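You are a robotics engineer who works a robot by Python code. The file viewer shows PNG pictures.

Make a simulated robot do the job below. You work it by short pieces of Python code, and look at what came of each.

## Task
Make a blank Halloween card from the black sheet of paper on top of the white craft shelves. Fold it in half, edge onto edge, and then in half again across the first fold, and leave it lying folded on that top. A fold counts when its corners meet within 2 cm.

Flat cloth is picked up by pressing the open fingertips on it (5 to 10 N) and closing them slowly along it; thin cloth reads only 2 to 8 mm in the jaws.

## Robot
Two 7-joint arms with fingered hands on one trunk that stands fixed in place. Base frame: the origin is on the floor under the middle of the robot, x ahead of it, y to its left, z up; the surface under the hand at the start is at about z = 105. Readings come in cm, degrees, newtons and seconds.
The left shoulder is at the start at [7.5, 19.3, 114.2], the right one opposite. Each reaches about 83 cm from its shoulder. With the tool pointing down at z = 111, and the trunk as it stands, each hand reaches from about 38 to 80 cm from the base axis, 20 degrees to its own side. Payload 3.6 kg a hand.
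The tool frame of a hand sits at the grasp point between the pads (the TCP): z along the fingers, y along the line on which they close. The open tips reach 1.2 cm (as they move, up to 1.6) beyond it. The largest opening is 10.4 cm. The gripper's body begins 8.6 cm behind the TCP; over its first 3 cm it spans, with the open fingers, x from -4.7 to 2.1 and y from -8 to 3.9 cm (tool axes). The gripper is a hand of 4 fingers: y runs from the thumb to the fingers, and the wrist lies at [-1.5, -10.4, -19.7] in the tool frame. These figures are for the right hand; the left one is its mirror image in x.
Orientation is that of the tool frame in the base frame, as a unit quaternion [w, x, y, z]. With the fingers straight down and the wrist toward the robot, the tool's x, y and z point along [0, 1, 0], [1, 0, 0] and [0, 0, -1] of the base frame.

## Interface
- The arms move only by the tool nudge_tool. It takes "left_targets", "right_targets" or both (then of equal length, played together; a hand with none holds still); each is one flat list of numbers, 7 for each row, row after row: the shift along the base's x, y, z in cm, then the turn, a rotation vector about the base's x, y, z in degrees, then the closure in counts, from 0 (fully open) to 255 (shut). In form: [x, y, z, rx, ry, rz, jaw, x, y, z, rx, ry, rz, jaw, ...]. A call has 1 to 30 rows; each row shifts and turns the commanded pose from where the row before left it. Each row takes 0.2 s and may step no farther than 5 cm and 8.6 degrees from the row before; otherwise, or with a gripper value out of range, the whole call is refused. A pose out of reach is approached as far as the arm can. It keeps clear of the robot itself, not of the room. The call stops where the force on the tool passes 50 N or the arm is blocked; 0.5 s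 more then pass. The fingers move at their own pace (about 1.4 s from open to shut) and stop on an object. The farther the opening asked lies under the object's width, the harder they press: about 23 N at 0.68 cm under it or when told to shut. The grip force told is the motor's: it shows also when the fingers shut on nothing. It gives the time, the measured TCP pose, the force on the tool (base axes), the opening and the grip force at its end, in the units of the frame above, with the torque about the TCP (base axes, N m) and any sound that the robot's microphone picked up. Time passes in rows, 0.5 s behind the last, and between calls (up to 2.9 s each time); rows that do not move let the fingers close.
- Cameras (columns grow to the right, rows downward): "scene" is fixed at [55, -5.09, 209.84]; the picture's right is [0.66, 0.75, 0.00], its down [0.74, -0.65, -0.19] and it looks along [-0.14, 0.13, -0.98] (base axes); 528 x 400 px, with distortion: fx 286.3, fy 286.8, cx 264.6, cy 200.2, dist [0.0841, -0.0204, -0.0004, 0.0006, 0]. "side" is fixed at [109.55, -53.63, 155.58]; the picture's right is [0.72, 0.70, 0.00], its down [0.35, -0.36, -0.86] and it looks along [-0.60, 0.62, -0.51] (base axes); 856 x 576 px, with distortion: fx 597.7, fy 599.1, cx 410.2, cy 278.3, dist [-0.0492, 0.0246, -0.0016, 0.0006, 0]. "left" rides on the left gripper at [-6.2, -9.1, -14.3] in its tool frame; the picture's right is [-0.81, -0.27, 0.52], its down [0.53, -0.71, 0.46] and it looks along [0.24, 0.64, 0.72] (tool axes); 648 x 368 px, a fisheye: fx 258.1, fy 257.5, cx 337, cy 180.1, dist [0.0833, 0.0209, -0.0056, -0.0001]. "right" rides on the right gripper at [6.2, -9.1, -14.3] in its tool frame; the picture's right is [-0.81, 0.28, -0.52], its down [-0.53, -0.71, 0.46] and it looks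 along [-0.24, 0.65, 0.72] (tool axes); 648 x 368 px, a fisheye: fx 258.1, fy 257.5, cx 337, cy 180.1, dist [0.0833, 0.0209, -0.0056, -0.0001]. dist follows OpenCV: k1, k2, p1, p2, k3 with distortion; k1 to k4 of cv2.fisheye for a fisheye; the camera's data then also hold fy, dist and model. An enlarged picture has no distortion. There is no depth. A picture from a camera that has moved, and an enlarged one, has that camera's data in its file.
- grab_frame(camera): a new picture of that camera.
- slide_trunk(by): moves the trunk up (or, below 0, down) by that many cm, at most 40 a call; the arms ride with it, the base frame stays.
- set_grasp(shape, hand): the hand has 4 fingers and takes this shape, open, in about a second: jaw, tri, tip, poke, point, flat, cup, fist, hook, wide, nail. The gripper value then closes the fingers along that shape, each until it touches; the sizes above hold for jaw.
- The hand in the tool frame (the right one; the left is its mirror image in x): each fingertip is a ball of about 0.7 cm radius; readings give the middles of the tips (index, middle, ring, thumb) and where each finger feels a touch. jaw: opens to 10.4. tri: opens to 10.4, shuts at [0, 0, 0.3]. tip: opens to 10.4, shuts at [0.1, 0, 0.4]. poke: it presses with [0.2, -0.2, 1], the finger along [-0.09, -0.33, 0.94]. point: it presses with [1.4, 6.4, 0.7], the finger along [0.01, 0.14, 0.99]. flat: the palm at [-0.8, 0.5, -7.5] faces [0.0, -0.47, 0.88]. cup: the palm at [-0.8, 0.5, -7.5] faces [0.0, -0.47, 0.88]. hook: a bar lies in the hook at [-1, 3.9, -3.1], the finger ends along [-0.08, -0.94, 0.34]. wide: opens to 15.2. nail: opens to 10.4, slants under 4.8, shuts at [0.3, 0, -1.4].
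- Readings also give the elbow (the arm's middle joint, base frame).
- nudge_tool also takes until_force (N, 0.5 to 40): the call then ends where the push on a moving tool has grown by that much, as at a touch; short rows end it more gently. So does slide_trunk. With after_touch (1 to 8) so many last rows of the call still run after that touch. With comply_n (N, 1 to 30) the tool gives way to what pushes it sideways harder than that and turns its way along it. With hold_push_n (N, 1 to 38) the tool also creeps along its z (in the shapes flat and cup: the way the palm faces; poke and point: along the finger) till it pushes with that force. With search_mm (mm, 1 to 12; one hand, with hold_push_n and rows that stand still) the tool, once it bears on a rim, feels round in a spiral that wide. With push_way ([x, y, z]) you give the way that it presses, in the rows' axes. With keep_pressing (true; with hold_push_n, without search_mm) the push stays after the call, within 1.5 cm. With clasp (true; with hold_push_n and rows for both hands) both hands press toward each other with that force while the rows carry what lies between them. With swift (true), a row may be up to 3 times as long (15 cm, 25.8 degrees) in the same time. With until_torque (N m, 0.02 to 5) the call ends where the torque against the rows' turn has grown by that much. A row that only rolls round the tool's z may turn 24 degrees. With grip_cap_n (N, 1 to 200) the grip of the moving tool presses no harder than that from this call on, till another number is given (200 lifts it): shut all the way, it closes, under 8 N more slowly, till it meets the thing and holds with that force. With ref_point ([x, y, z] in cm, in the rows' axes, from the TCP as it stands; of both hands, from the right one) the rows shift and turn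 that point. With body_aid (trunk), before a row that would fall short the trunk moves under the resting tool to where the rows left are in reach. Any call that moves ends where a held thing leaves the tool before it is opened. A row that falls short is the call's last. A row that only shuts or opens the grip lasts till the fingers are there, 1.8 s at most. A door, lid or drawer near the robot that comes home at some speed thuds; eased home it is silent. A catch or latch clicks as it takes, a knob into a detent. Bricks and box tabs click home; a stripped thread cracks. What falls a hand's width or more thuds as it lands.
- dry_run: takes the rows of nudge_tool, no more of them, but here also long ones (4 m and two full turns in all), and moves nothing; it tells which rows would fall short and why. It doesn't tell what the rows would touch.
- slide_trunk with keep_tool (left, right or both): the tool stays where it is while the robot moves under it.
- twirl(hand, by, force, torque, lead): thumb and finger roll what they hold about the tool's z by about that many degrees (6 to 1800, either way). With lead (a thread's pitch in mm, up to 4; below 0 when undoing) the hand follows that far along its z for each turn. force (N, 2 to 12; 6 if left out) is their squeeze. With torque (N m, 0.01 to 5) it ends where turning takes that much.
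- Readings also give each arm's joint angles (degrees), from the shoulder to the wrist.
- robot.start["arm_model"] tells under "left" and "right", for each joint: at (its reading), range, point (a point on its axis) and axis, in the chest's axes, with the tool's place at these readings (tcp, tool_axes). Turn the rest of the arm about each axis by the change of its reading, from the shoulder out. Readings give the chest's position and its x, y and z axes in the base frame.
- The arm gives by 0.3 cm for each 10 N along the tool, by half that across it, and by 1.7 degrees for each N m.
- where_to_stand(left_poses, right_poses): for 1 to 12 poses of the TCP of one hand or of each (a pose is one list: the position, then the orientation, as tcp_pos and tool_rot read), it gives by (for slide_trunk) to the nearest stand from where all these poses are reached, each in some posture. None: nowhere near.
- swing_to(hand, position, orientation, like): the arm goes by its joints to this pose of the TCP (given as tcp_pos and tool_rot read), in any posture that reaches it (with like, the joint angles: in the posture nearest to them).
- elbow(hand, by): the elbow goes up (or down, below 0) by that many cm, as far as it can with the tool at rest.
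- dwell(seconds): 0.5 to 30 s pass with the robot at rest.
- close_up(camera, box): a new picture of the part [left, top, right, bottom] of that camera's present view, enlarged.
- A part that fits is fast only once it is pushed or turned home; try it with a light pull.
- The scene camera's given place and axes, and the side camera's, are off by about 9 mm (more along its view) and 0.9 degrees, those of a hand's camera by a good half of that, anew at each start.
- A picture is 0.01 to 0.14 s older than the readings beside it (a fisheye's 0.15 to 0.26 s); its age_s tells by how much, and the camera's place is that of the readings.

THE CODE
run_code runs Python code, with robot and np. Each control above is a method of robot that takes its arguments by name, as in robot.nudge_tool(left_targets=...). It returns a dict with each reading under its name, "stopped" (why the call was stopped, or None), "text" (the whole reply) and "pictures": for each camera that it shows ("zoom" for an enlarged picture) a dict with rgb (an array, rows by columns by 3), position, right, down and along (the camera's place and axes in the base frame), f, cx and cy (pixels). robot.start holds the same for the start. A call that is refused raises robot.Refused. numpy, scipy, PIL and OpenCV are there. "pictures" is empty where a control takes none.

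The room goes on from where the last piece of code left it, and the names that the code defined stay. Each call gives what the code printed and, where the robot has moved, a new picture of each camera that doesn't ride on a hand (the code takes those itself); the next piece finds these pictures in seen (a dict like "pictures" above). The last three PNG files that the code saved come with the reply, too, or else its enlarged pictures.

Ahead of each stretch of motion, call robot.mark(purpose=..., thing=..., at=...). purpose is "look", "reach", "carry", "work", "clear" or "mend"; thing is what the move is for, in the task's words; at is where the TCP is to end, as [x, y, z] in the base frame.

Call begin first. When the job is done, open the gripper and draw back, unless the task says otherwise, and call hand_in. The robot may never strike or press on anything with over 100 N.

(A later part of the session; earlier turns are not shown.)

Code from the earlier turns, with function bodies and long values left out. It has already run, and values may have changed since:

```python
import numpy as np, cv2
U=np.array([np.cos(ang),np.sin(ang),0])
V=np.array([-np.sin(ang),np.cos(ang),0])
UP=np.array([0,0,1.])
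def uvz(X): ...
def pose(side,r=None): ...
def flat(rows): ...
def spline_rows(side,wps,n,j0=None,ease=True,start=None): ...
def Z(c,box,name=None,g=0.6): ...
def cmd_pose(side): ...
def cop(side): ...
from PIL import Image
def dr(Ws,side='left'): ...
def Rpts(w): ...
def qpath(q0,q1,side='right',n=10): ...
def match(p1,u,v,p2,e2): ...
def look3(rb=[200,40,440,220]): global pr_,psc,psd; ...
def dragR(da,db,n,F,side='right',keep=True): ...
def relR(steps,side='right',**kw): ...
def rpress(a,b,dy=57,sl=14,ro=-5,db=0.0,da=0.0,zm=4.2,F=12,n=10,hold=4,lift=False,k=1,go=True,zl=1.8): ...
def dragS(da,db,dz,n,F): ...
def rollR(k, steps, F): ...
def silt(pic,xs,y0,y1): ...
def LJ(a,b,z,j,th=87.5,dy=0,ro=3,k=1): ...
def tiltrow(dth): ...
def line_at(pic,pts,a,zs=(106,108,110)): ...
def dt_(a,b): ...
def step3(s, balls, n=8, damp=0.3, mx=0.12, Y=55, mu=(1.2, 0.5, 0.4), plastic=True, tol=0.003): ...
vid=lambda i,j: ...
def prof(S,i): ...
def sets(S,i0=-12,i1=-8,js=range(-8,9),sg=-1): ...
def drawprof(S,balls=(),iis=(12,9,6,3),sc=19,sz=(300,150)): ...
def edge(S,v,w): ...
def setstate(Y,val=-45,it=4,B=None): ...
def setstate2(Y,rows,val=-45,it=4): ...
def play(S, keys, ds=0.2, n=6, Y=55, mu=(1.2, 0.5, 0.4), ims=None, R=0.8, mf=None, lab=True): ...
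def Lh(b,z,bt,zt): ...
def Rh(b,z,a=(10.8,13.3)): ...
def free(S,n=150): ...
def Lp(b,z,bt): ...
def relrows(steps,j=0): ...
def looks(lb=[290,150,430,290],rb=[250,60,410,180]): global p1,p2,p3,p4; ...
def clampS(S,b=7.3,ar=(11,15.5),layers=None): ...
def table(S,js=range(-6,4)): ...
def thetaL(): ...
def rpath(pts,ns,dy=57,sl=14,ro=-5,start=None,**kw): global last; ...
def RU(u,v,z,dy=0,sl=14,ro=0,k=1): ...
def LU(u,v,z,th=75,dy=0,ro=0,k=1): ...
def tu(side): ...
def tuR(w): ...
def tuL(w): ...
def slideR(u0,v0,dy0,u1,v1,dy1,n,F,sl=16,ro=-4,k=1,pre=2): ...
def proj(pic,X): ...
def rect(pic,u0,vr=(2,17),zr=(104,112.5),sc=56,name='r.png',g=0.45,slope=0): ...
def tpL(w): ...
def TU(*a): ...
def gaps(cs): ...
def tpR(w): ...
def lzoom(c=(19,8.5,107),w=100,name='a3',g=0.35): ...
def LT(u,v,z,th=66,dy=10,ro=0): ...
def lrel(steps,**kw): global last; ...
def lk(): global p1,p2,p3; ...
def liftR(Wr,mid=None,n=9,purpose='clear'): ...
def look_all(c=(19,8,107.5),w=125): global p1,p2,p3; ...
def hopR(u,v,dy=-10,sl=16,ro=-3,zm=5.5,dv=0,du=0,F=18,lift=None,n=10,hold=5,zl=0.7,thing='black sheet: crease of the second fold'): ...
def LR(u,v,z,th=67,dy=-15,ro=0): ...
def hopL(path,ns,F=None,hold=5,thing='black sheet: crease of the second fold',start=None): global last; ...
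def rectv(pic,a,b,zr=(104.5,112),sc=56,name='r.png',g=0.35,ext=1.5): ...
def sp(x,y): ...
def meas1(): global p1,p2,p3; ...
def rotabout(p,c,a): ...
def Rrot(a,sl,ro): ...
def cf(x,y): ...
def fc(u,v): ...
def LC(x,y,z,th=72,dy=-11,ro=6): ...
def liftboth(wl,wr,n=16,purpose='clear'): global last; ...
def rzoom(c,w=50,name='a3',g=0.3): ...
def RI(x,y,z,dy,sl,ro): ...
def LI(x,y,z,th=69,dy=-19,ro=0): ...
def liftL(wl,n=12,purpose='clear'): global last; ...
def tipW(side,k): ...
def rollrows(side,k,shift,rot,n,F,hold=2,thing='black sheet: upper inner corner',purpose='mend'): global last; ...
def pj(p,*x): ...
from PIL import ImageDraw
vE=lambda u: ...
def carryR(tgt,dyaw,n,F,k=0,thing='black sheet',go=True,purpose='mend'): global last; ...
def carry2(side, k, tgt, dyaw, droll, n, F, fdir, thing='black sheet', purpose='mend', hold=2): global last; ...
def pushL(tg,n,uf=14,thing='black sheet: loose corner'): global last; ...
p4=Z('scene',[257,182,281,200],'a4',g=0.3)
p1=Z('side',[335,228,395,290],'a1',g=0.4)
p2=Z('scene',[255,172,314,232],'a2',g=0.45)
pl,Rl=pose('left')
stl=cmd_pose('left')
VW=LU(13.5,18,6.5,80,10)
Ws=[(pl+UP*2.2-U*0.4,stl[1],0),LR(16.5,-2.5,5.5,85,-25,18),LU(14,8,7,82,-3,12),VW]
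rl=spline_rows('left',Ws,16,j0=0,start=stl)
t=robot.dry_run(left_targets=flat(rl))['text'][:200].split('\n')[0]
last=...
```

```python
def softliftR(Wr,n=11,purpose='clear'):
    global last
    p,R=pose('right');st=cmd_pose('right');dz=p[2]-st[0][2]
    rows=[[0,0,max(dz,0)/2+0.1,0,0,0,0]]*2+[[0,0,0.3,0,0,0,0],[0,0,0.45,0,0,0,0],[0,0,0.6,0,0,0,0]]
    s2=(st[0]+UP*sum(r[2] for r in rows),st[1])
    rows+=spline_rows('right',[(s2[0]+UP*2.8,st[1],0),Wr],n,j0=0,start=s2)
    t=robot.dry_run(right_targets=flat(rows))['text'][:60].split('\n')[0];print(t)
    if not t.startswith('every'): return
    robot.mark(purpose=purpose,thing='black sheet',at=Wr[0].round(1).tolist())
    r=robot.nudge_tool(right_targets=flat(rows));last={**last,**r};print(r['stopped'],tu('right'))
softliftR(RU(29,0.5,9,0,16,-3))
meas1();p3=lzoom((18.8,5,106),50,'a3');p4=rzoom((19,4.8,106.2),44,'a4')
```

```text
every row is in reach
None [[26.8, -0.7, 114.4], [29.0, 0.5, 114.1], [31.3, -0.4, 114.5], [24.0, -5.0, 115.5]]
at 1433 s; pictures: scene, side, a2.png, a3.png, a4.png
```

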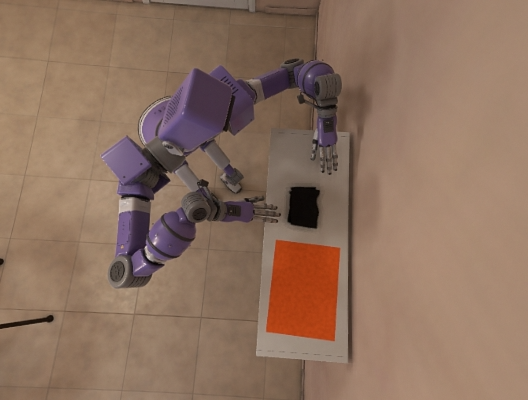

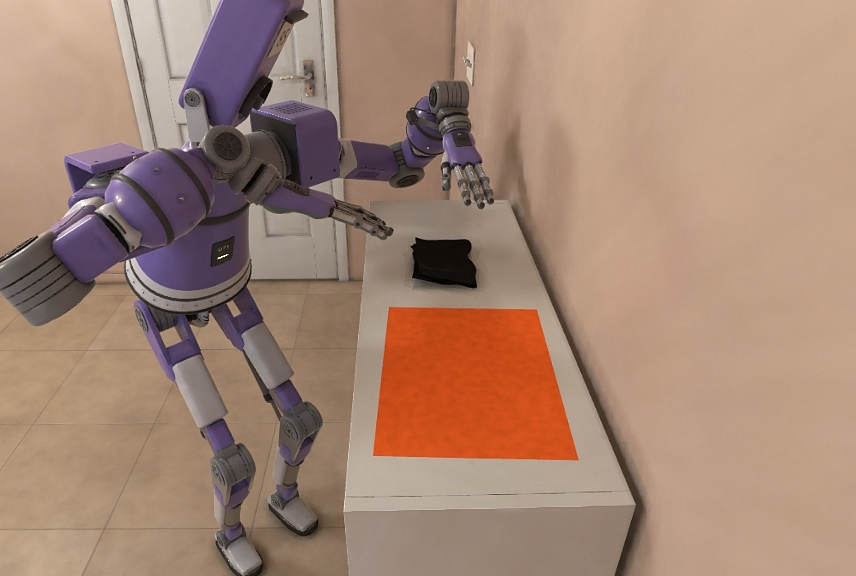

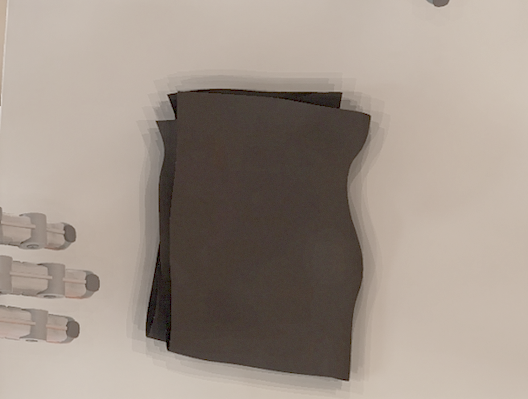

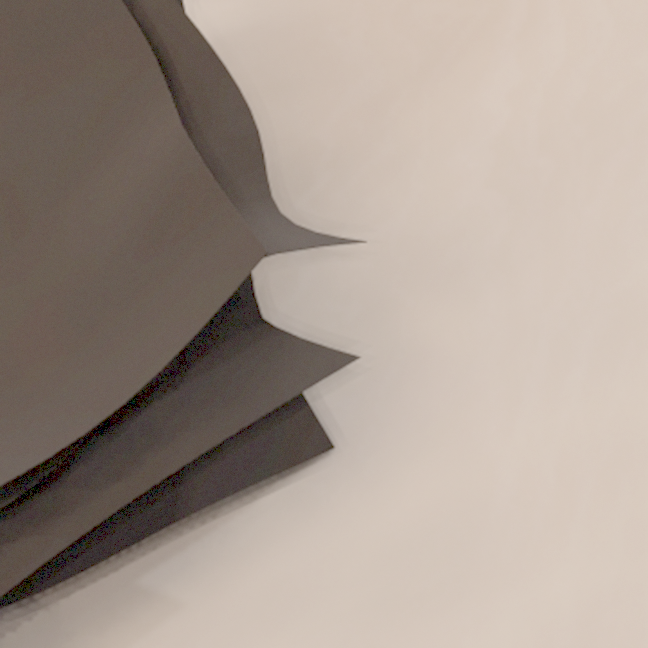

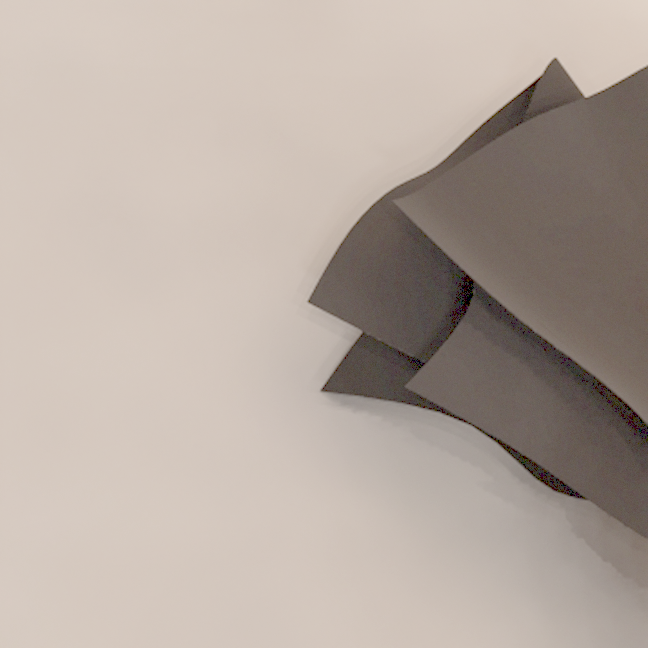

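```python
cs={'D':TU((p4,392,200),(p3,265,256)),'A':TU((p4,405,386),(p3,368,241)),'B':TU((p4,308,301),(p3,360,357)),'C':TU((p4,321,390),(p3,334,447))}
print(cs,gaps(cs))
p7=lzoom((18.5,9.5,106.3),120,'a4',g=0.3)
I=rectv(p7,(18.3,4.6),(18.9,15),zr=(104.6,109.0),sc=64,name='a5.png',g=0.25)
p5=rzoom((25,4,106.5),90,'a6')
```

```text
{'D': (array([ 18.57,   5.26, 107.61]), array([0.25, 0.25])), 'A': (array([ 19.87,   4.17, 106.43]), array([0.24, 0.24])), 'B': (array([ 18.4 ,   4.83, 106.14]), array([0.26, 0.26])), 'C': (array([ 18.98,   5.34, 104.97]), array([0.25, 0.25]))} {'DA': 2.07, 'DB': 1.54, 'DC': 2.67, 'AB': 1.64, 'AC': 2.07, 'BC': 1.4}
at 1433 s; pictures: a4.png, a5.png, a6.png
```

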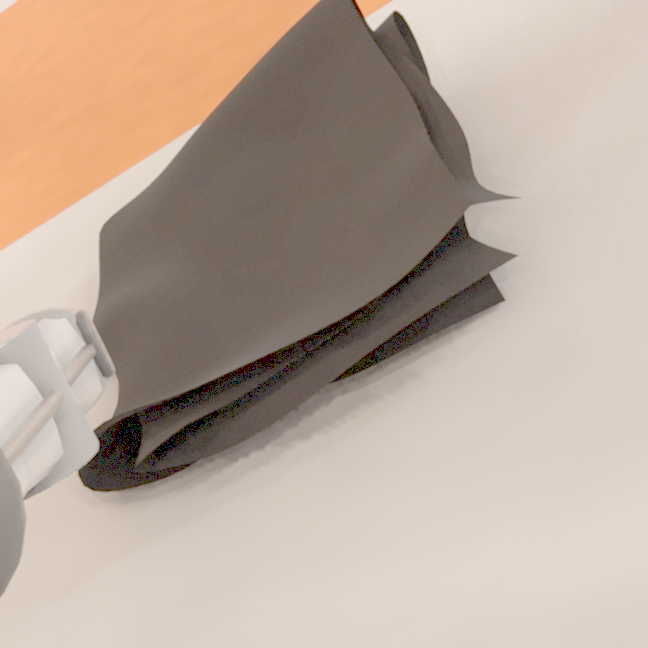

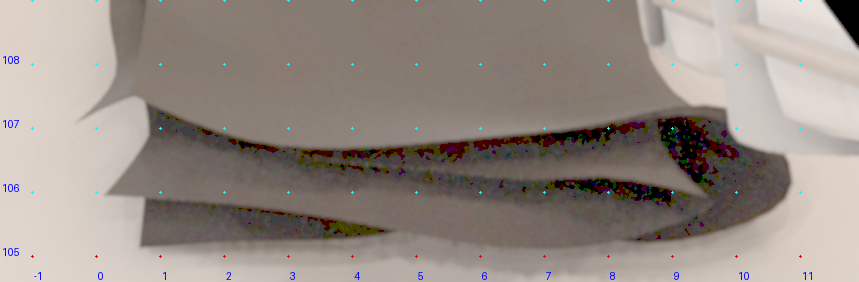

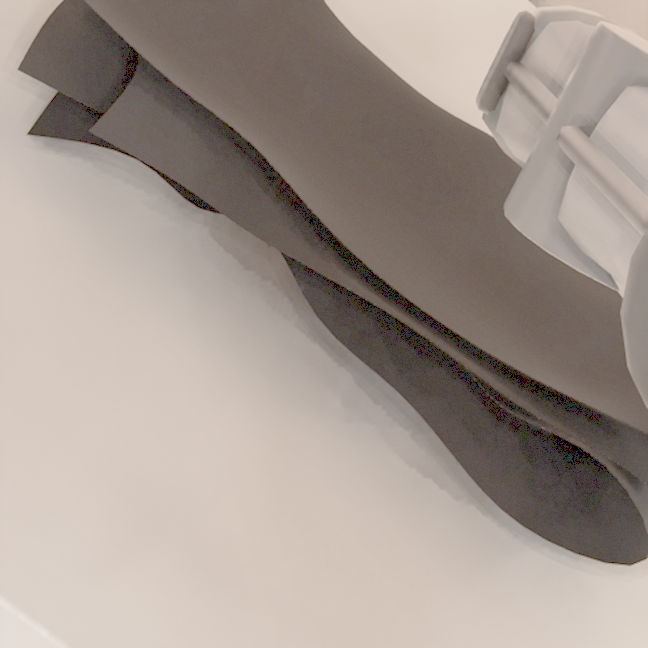

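```python
p5=rzoom((21.5,4.6,106.3),56,'a4',g=0.25)
I1=rectv(p5,(18.98,5.34),(25.98,4.75),zr=(104.6,108.4),sc=84,name='r1.png',g=0.25)
I2=rectv(p5,(19.0,4.25),(26.0,3.9),zr=(104.6,108.4),sc=84,name='r2.png',g=0.25)
I=Image.new('RGB',(I1.size[0],I1.size[1]*2));I.paste(I1,(0,0));I.paste(I2,(0,I1.size[1]));I.save('a5.png')
p4s=Z('scene',[286,183,306,198],'a6',g=0.25)
```

```text
at 1433 s; pictures: r2.png, a5.png, a6.png
```

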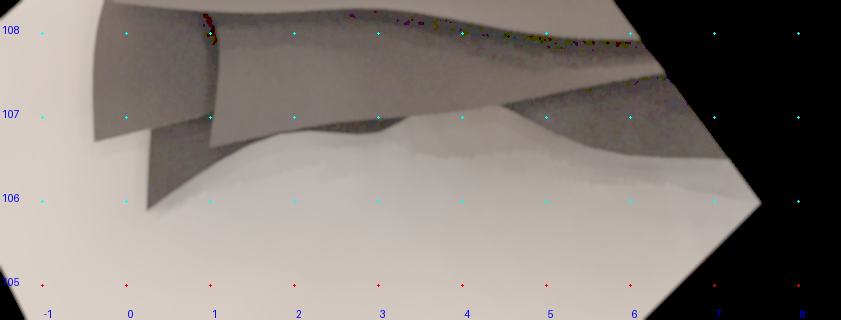

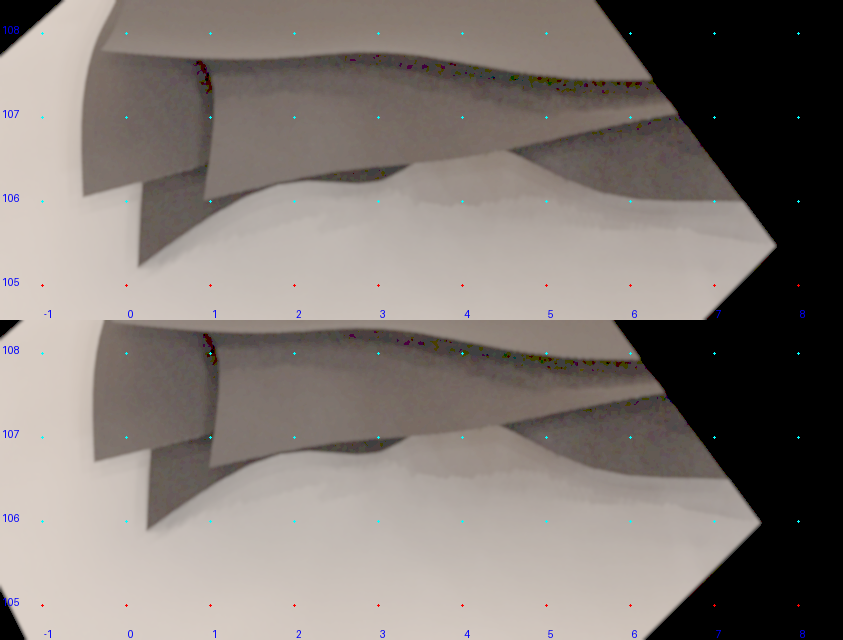

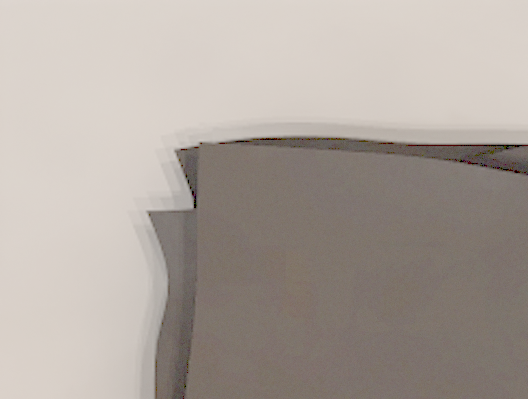

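```python
meas1()
for th,dy,ro in [(80,-30,-7),(83,-30,-9),(80,-25,-9)]:
    w=LU(19.2,6.6,0.8,th,dy,ro,1);print(th,dy,ro,tuL(w),tpL(w));print('  ',dr([LU(16,7,4,th,dy,ro,1),LU(16.6,6.2,1.9,th,dy,ro,1),w]))
```

```text
80 -30 -7 [[17.1, 5.1, 106.0], [19.2, 6.6, 105.8], [19.4, 8.9, 106.4], [12.0, 4.6, 107.5]] {'wrist': [-1.2, 17.0, 121.1], 'cam': [-3.1, 9.9, 115.1], 'body': [14.3, 12.9, 112.0], 'thenar': [2.6, 10.9, 110.6]}
   every row is in reach
83 -30 -9 [[17.1, 5.1, 106.0], [19.2, 6.6, 105.8], [19.4, 8.8, 106.5], [12.1, 4.4, 107.7]] {'wrist': [-0.5, 15.9, 122.6], 'cam': [-2.7, 9.2, 116.2], 'body': [14.6, 12.4, 112.6], 'thenar': [2.8, 10.5, 111.6]}
   every row is in reach
80 -25 -9 [[17.2, 5.0, 105.9], [19.2, 6.6, 105.8], [19.2, 8.8, 106.5], [12.1, 3.9, 107.3]] {'wrist': [-2.2, 14.7, 121.1], 'cam': [-3.4, 7.7, 114.9], 'body': [13.7, 12.2, 112.2], 'thenar': [2.3, 9.3, 110.5]}
   every row is in reach
at 1433 s; pictures: scene, side, a1.png, a2.png
```

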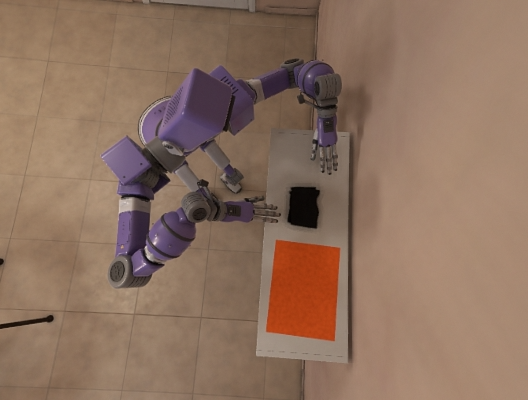

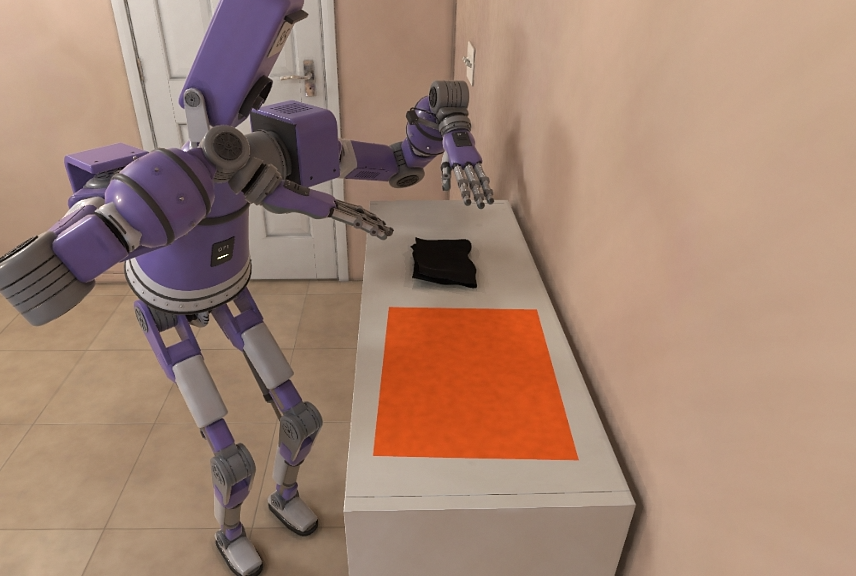

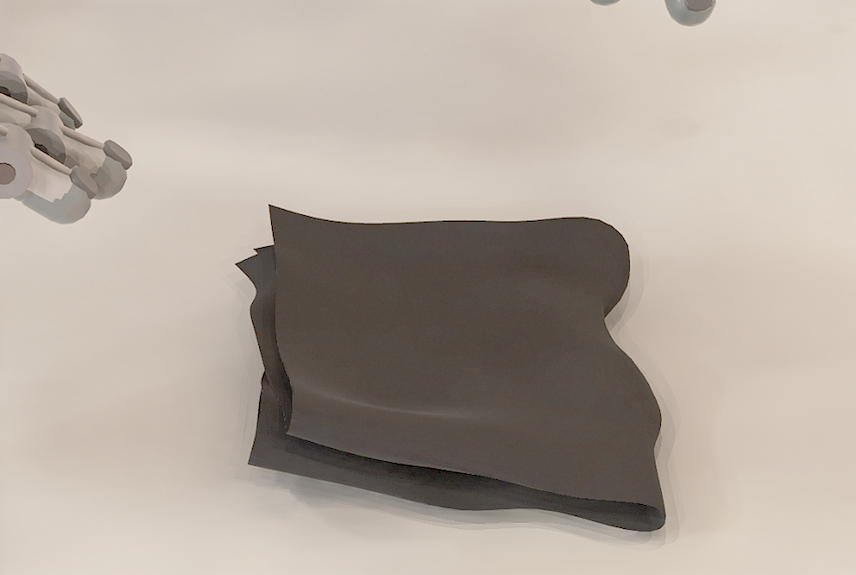

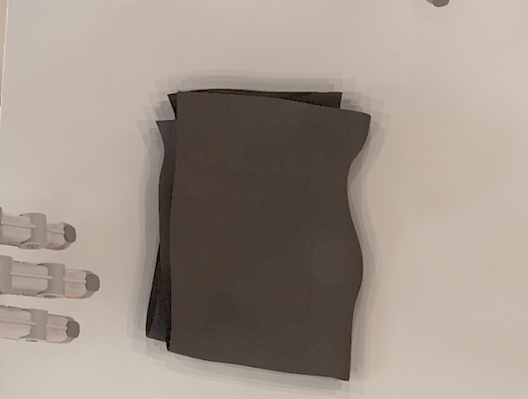

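```python
K=TU((p1,665,520),(p2,349,380));Dc=TU((p1,269,205),(p2,178,91));M1=TU((p1,286,433),(p2,167,350));M2=TU((p1,247,463),(p2,145,336));print(K,Dc,M1,M2,np.linalg.norm(M1[0]-M2[0]))
k=K[0]
ok=hopR(k[0]-3.1,k[1]-1.25,dy=-8,sl=19,ro=2,zm=5.5,dv=-1.5,F=9,n=12,hold=6,thing='black sheet: hinge')
meas1();p3=rzoom((19,5.5,106.3),70,'a3');p5=lzoom((18.8,5.5,106.3),50,'a4')
```

```text
(array([ 32.71,  14.47, 105.62]), array([0.04, 0.04])) (array([ 18.22,   5.4 , 107.65]), array([0.03, 0.03])) (array([ 31.65,   4.91, 107.91]), array([0.08, 0.08])) (array([ 30.83,   3.94, 106.59]), array([0.03, 0.03])) 1.8318569813170413
None [1.0, 0.6, 2.7]
t 1437.5 stopped None
right tcp uvz [ 26.79   3.3  101.66] F [-0.6, -1.4, 7.4] T [0.39, -0.64, -0.07] gap 0.0 grip 0.0 q [115.5, 22.3, -77.5, 115.7, 53.6, -72.8, 57.1] elbow [ 44.78 -32.25 113.44]
   tips [[27.17, 12.41, 105.85], [29.56, 13.27, 105.67], [31.52, 11.91, 105.63], [23.69, 8.54, 107.37]]
  | left_mean force: [0.1, 0.1, 0.06]
  | right_mean force: [-0.72, -0.25, 3.94]
  | right_still pressing with: 9
  | right joints allow a turn about the tool's z of: [150.0, -200.0]
  | chest position: [5.53, -0.09, 115.84]
cop [ 29.81  12.39 105.05]
at 1437 s; pictures: scene, side, a2.png, a3.png, a4.png
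```

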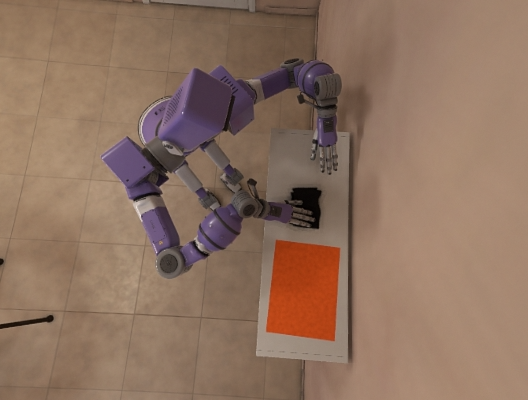

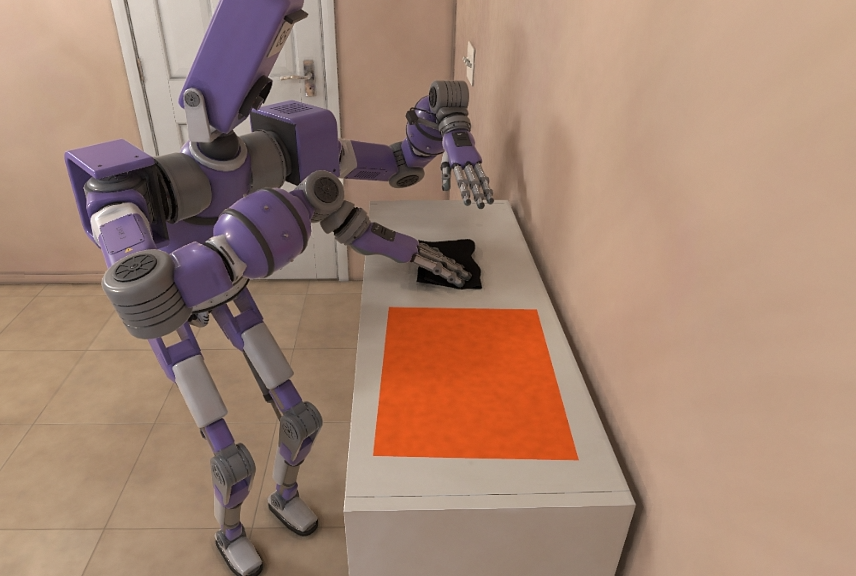

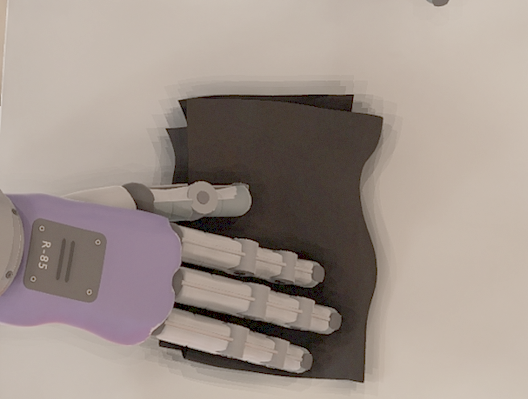

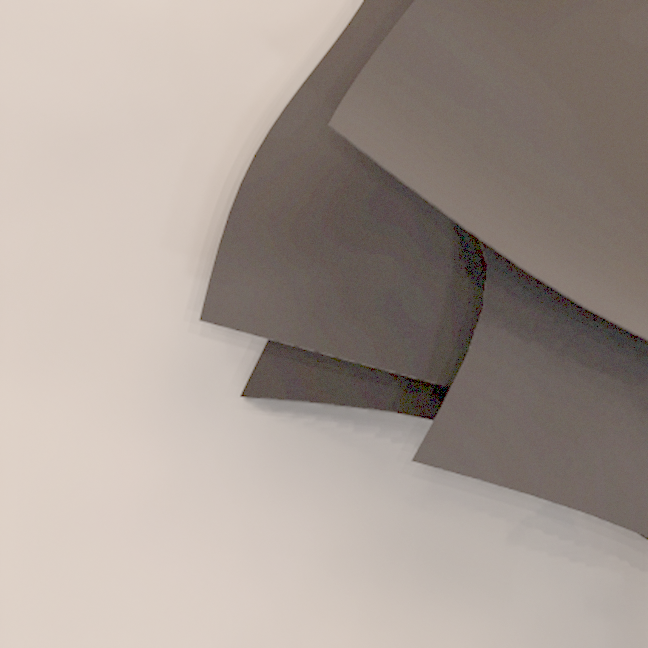

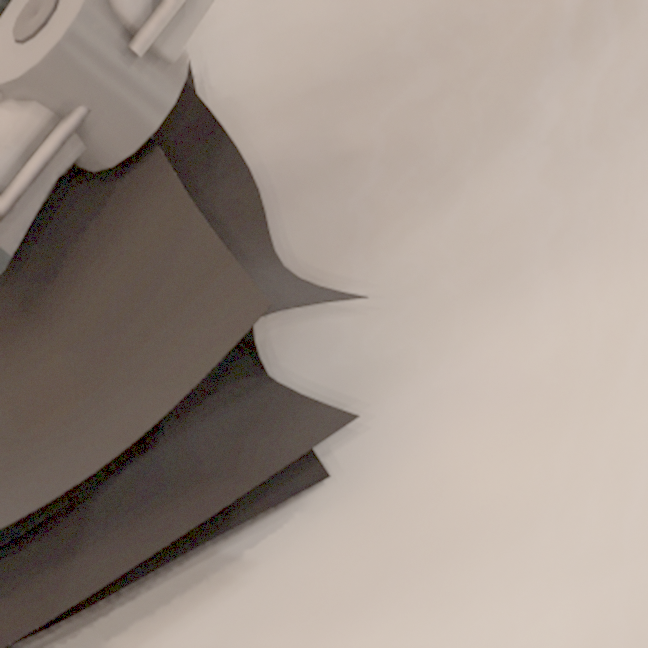

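```python
cs={'D':TU((p3,328,125),(p5,271,309)),'A':TU((p3,413,460),(p5,369,297)),'B':TU((p3,200,319),(p5,359,416)),'C':TU((p3,241,395),(p5,329,476))}
print(cs,gaps(cs))
print('scene+left',TU((p2,187,99),(p5,271,309)),TU((p2,178,100),(p5,359,416)),TU((p2,166,128),(p5,369,297)))
p7=lzoom((18.8,9.5,106.3),120,'a4',g=0.3)
I=rectv(p7,(18.75,5.2),(19.3,15),zr=(104.6,109.0),sc=64,name='a5.png',g=0.25)
```

```text
{'D': (array([ 18.31,   5.81, 107.33]), array([0.13, 0.13])), 'A': (array([ 19.64,   4.79, 106.11]), array([0.12, 0.12])), 'B': (array([ 18.07,   5.47, 105.84]), array([0.12, 0.12])), 'C': (array([ 18.45,   5.94, 105.14]), array([0.11, 0.11]))} {'DA': 2.07, 'DB': 1.55, 'DC': 2.2, 'AB': 1.73, 'AC': 1.92, 'BC': 0.92}
scene+left (array([ 18.5 ,   5.85, 107.11]), array([0.11, 0.11])) (array([ 18.22,   5.5 , 105.64]), array([0.11, 0.11])) (array([ 19.8 ,   4.85, 105.92]), array([0.13, 0.13]))
at 1437 s; pictures: a4.png, a5.png
```

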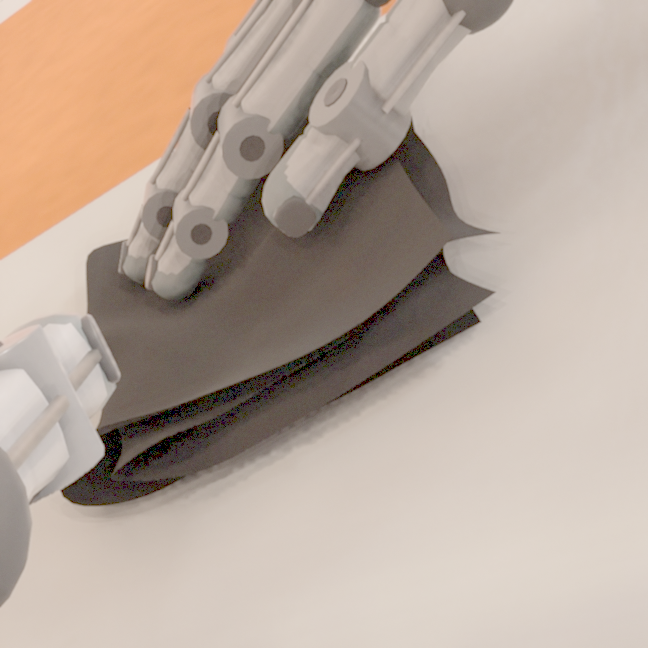

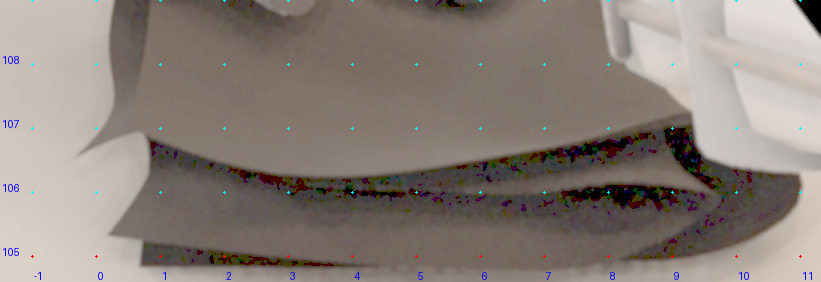

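```python
CO=np.array([18.35,5.85]);CY=-4.0
PM=(81,-29,-8)
def LM(x,y,z,P=None):
    q=cf(x,y);return LU(q[0],q[1],z,*(P or PM),1)
Ws=[LU(14.3,11,4.8,80,-12,0,1),LM(-2.8,0.9,2.3),LM(-1.45,0.55,1.55)]
print(tuL(Ws[-1]),tpL(Ws[-1]))
rows=spline_rows('left',Ws,14,j0=0,start=cmd_pose('left'))
t=robot.dry_run(left_targets=flat(rows))['text'][:200].split('\n')[0];print(t)
if t.startswith('every'):
    robot.mark(purpose='mend',thing='black sheet: top corner',at=Ws[-1][0].round(1).tolist())
    r=robot.nudge_tool(left_targets=flat(rows));last={**last,**r};print(r['stopped'],r['left_contact_force'],r['right_contact_force'],tu('left'),uvz(tipW('left',1)))
    p3=rzoom((18,6,106.3),90,'a3');p4=Z('scene',[284,178,308,196],'a4',g=0.35);p1=Z('side',[395,222,445,256],'a1',g=0.4)
```

```text
[[14.9, 5.0, 106.8], [16.9, 6.5, 106.6], [17.1, 8.7, 107.2], [9.8, 4.3, 108.3]] {'wrist': [-3.4, 16.1, 122.3], 'cam': [-5.3, 9.2, 116.2], 'body': [12.0, 12.5, 113.0], 'thenar': [0.4, 10.3, 111.7]}
every row is in reach
None [0.2, 0.1, 0.5] [0.3, -0.1, 10.2] [[14.9, 5.1, 106.8], [17.0, 6.7, 106.7], [17.2, 9.1, 107.3], [9.8, 4.5, 108.3]] [ 17.01   6.71 106.67]
at 1441 s; pictures: scene, side, a3.png, a4.png, a1.png
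```

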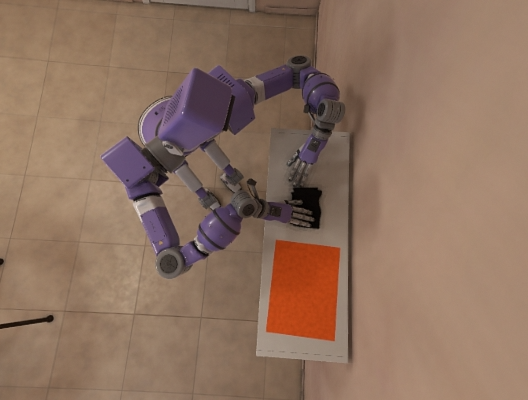

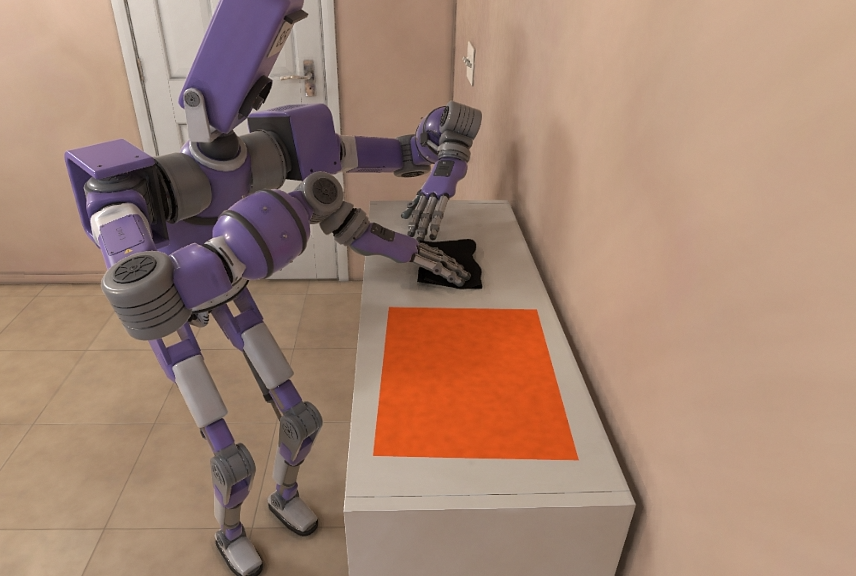

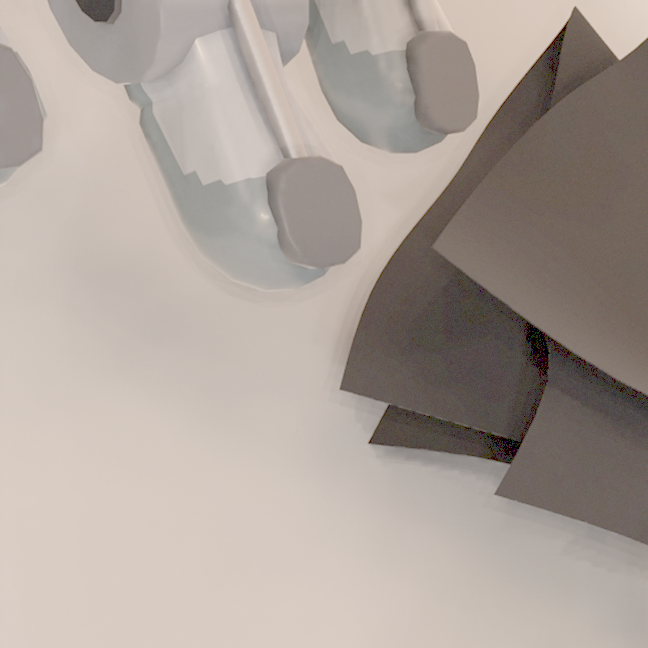

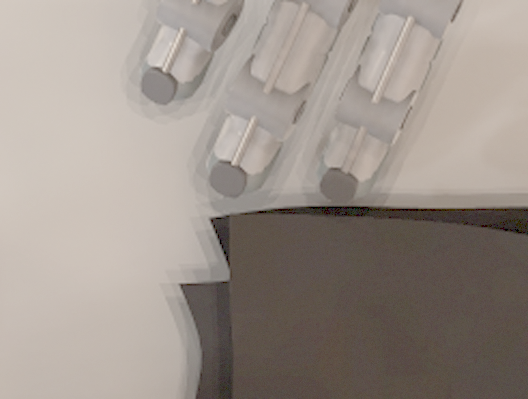

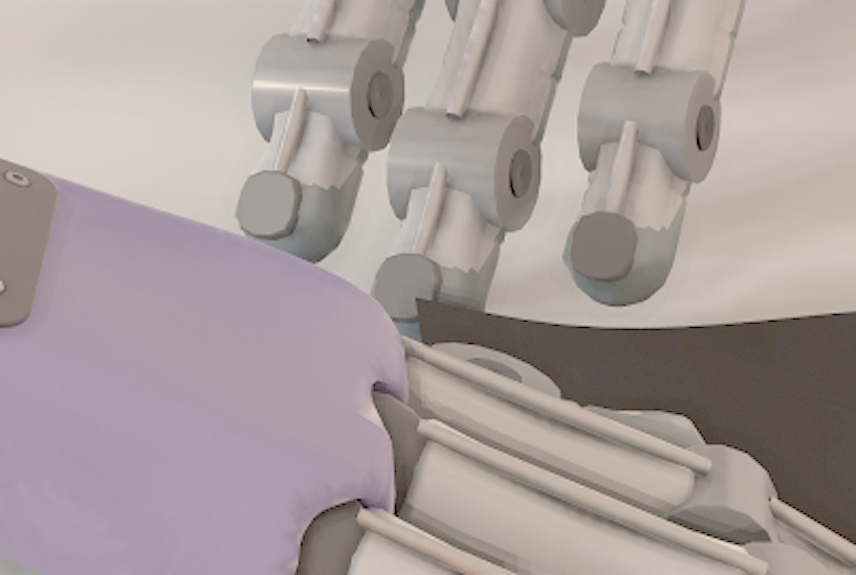

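```python
print('mid',TU((p4,236,166),(p1,441,297),(p3,270,218)),'ring',TU((p4,345,170),(p1,622,258),(p3,400,95)),'D',TU((p4,230,214),(p1,416,297),(p3,431,246)))
for p,nm in [(p4,'a4.png'),(p1,'a1.png'),(p3,'a3.png')]:
    I=Image.open(nm).convert('RGB');d=ImageDraw.Draw(I)
    for k in range(3):
        X=tipW('left',k);q=proj(p,X[None])[0];r_=np.linalg.norm(proj(p,(X+0.7*np.array(p['right']))[None])[0]-q)
        d.ellipse([q[0]-r_,q[1]-r_,q[0]+r_,q[1]+r_],outline='red')
    I.save(nm)
```

```text
mid (array([ 17.09,   6.43, 106.66]), array([0.16, 0.13, 0.21])) ring (array([ 17.33,   8.71, 107.26]), array([0.06, 0.13, 0.18])) D (array([ 18.37,   6.14, 107.34]), array([0.09, 0.15, 0.21]))
at 1441 s; pictures: a4.png, a1.png, a3.png
```

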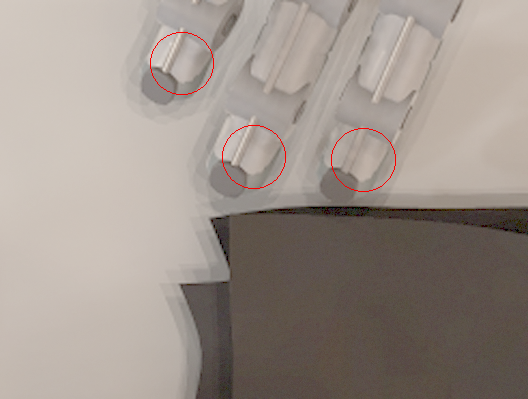

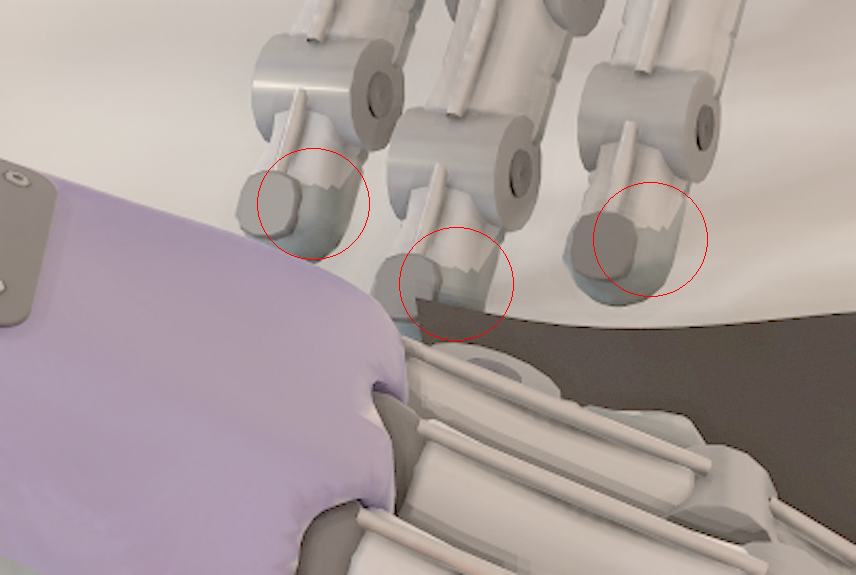

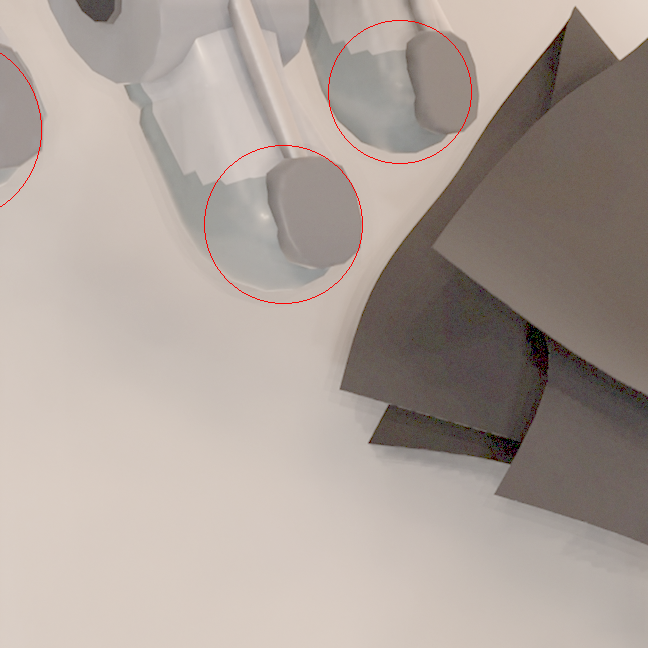

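```python
def relL(steps,thing='black sheet: top corner',uf=None,side='left',hold=0):
    global last
    rows=[]
    for (du,dv,dz,n) in steps: rows+=[list((U*du+V*dv+UP*dz)/n)+[0,0,0,0]]*n
    tot=np.sum([r[:3] for r in rows],axis=0)
    robot.mark(purpose='mend',thing=thing,at=(pose(side)[0]+tot).round(1).tolist())
    kw={'until_force':uf} if uf else {}
    r=robot.nudge_tool(**{side+'_targets':flat(rows+[[0]*7]*hold)},**kw);last={**last,**r}
    print(r['stopped'],'FL',r['left_contact_force'],'FR',r['right_contact_force'],[uvz(tipW(side,k)).tolist() for k in range(3)]);return r
r=relL([(1.05,0.05,-0.22,3),(0.6,0.3,-0.25,2)],uf=3)
p3=rzoom((18.5,6.5,106.3),90,'a3');p4=Z('scene',[284,178,308,196],'a4',g=0.35);p1=Z('side',[395,222,445,256],'a1',g=0.4)
```

```text
None FL [0.1, 0.3, -0.1] FR [0.5, 0.3, 9.7] [[16.707703737105557, 5.336116041590467, 106.37202375966874], [18.781096708923585, 6.960037345475708, 106.24466135075896], [19.052152859044824, 9.236767078121224, 106.83145798330666]]
at 1442 s; pictures: scene, side, a3.png, a4.png, a1.png
```

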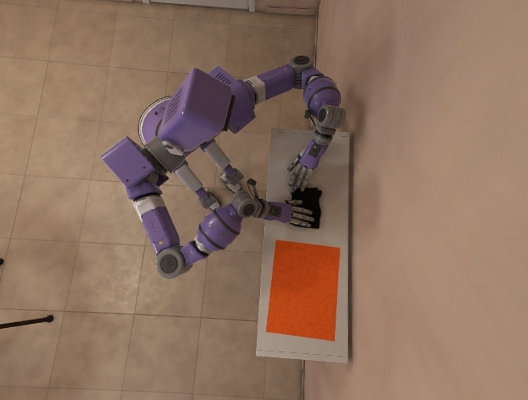

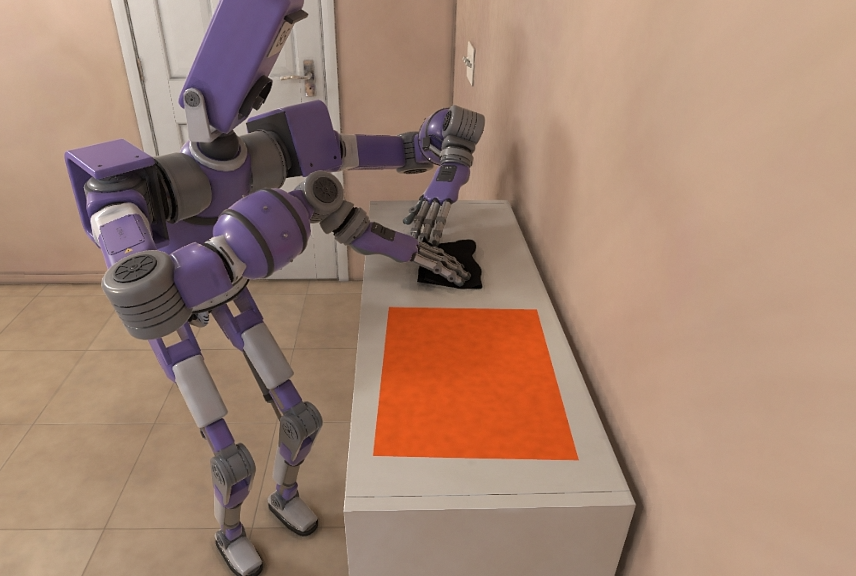

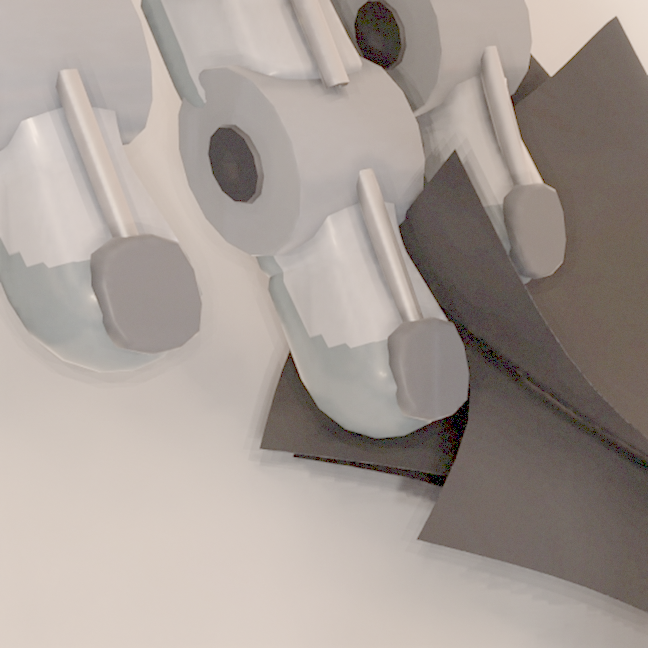

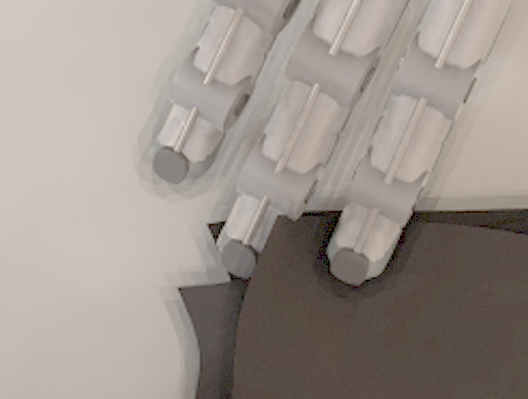

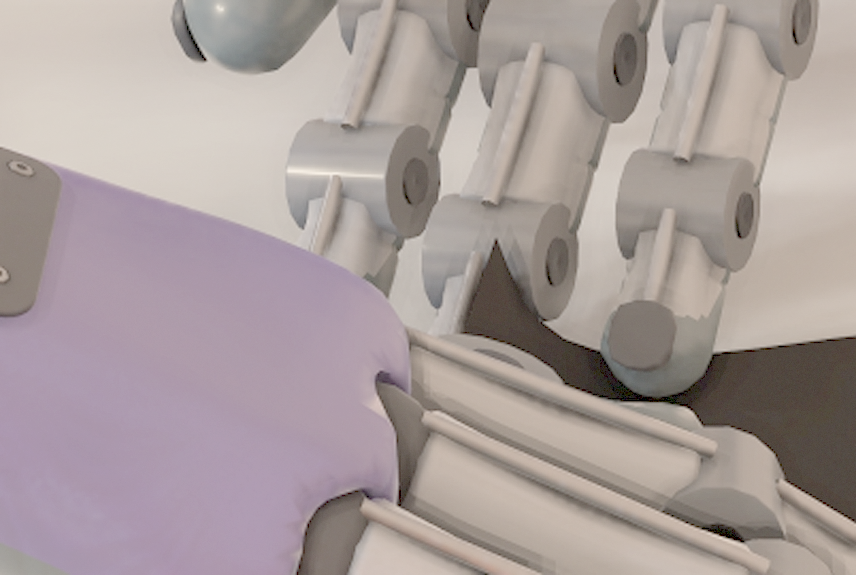

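```python
import time, inspect
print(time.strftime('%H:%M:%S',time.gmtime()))
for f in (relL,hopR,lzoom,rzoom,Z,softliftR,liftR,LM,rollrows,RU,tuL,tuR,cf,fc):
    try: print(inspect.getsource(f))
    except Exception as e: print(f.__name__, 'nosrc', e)
print(tuL() if True else '')
print(tuR())
```

```text
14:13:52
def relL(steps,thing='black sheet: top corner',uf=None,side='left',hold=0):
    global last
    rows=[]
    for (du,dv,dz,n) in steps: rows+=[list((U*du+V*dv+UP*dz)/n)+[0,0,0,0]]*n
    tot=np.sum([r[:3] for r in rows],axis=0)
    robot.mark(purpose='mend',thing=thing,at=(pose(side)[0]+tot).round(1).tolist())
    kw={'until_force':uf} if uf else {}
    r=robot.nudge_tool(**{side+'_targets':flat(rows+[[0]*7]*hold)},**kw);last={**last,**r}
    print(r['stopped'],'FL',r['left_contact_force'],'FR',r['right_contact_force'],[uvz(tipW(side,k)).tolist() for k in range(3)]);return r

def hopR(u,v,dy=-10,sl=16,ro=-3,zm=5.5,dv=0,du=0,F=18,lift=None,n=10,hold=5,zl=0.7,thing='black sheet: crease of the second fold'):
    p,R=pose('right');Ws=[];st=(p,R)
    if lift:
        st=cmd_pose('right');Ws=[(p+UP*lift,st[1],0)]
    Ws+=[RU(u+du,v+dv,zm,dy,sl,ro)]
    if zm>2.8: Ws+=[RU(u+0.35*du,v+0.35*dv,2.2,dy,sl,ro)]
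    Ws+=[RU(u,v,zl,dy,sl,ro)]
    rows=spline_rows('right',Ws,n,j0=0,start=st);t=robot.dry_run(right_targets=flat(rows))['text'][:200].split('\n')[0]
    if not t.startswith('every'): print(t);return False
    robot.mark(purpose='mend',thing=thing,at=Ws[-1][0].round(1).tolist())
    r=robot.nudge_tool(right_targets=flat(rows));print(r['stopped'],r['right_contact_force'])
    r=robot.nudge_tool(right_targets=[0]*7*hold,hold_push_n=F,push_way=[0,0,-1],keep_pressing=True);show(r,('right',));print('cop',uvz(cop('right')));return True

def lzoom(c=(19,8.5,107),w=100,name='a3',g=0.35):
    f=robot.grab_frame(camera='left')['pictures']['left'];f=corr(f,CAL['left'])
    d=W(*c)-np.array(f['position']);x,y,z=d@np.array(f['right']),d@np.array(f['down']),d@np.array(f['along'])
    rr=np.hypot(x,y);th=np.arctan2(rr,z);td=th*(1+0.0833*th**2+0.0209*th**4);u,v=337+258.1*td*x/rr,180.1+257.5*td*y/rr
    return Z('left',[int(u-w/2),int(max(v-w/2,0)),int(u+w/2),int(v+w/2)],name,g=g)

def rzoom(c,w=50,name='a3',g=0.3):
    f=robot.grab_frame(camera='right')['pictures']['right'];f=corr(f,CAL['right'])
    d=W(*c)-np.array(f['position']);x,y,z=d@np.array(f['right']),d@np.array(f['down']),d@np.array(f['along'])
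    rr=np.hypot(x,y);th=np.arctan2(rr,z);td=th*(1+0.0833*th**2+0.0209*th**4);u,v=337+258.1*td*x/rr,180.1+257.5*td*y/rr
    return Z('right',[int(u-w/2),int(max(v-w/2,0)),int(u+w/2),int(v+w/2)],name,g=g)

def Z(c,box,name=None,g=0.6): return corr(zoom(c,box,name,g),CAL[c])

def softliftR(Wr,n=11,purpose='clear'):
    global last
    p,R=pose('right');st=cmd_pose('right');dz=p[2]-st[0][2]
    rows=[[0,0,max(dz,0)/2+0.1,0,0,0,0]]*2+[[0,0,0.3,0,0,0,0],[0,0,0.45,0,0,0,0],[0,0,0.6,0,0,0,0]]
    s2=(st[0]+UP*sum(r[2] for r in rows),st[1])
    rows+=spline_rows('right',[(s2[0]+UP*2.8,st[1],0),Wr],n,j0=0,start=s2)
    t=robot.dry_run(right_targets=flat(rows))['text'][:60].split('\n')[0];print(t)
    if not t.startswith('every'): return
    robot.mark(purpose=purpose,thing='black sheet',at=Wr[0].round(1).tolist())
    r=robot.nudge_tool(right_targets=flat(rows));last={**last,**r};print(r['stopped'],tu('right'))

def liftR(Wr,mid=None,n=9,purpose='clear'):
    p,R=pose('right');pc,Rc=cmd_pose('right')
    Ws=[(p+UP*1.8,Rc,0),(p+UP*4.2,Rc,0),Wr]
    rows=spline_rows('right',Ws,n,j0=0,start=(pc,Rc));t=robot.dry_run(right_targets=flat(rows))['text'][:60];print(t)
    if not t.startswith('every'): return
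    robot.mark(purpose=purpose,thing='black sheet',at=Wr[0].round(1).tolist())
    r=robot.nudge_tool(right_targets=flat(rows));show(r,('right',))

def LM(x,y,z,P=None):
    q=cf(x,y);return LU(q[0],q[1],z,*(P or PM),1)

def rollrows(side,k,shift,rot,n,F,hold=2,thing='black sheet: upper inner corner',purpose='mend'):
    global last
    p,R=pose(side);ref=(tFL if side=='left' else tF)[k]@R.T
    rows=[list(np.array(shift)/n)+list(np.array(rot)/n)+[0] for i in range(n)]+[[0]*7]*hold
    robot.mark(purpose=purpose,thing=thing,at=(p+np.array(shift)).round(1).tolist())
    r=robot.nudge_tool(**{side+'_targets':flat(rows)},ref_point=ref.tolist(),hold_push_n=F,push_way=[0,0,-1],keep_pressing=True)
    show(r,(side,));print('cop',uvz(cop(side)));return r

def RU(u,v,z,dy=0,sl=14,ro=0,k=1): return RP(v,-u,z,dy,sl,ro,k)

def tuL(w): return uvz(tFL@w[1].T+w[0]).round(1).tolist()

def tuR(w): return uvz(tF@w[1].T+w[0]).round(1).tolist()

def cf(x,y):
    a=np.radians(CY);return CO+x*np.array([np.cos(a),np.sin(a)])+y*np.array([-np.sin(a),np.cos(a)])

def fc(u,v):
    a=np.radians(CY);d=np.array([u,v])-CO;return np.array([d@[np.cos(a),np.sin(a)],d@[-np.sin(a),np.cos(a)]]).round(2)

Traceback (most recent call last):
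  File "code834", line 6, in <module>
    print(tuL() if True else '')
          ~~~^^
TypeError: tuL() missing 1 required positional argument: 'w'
at 1442 s; pictures: none, as the robot has not moved
```

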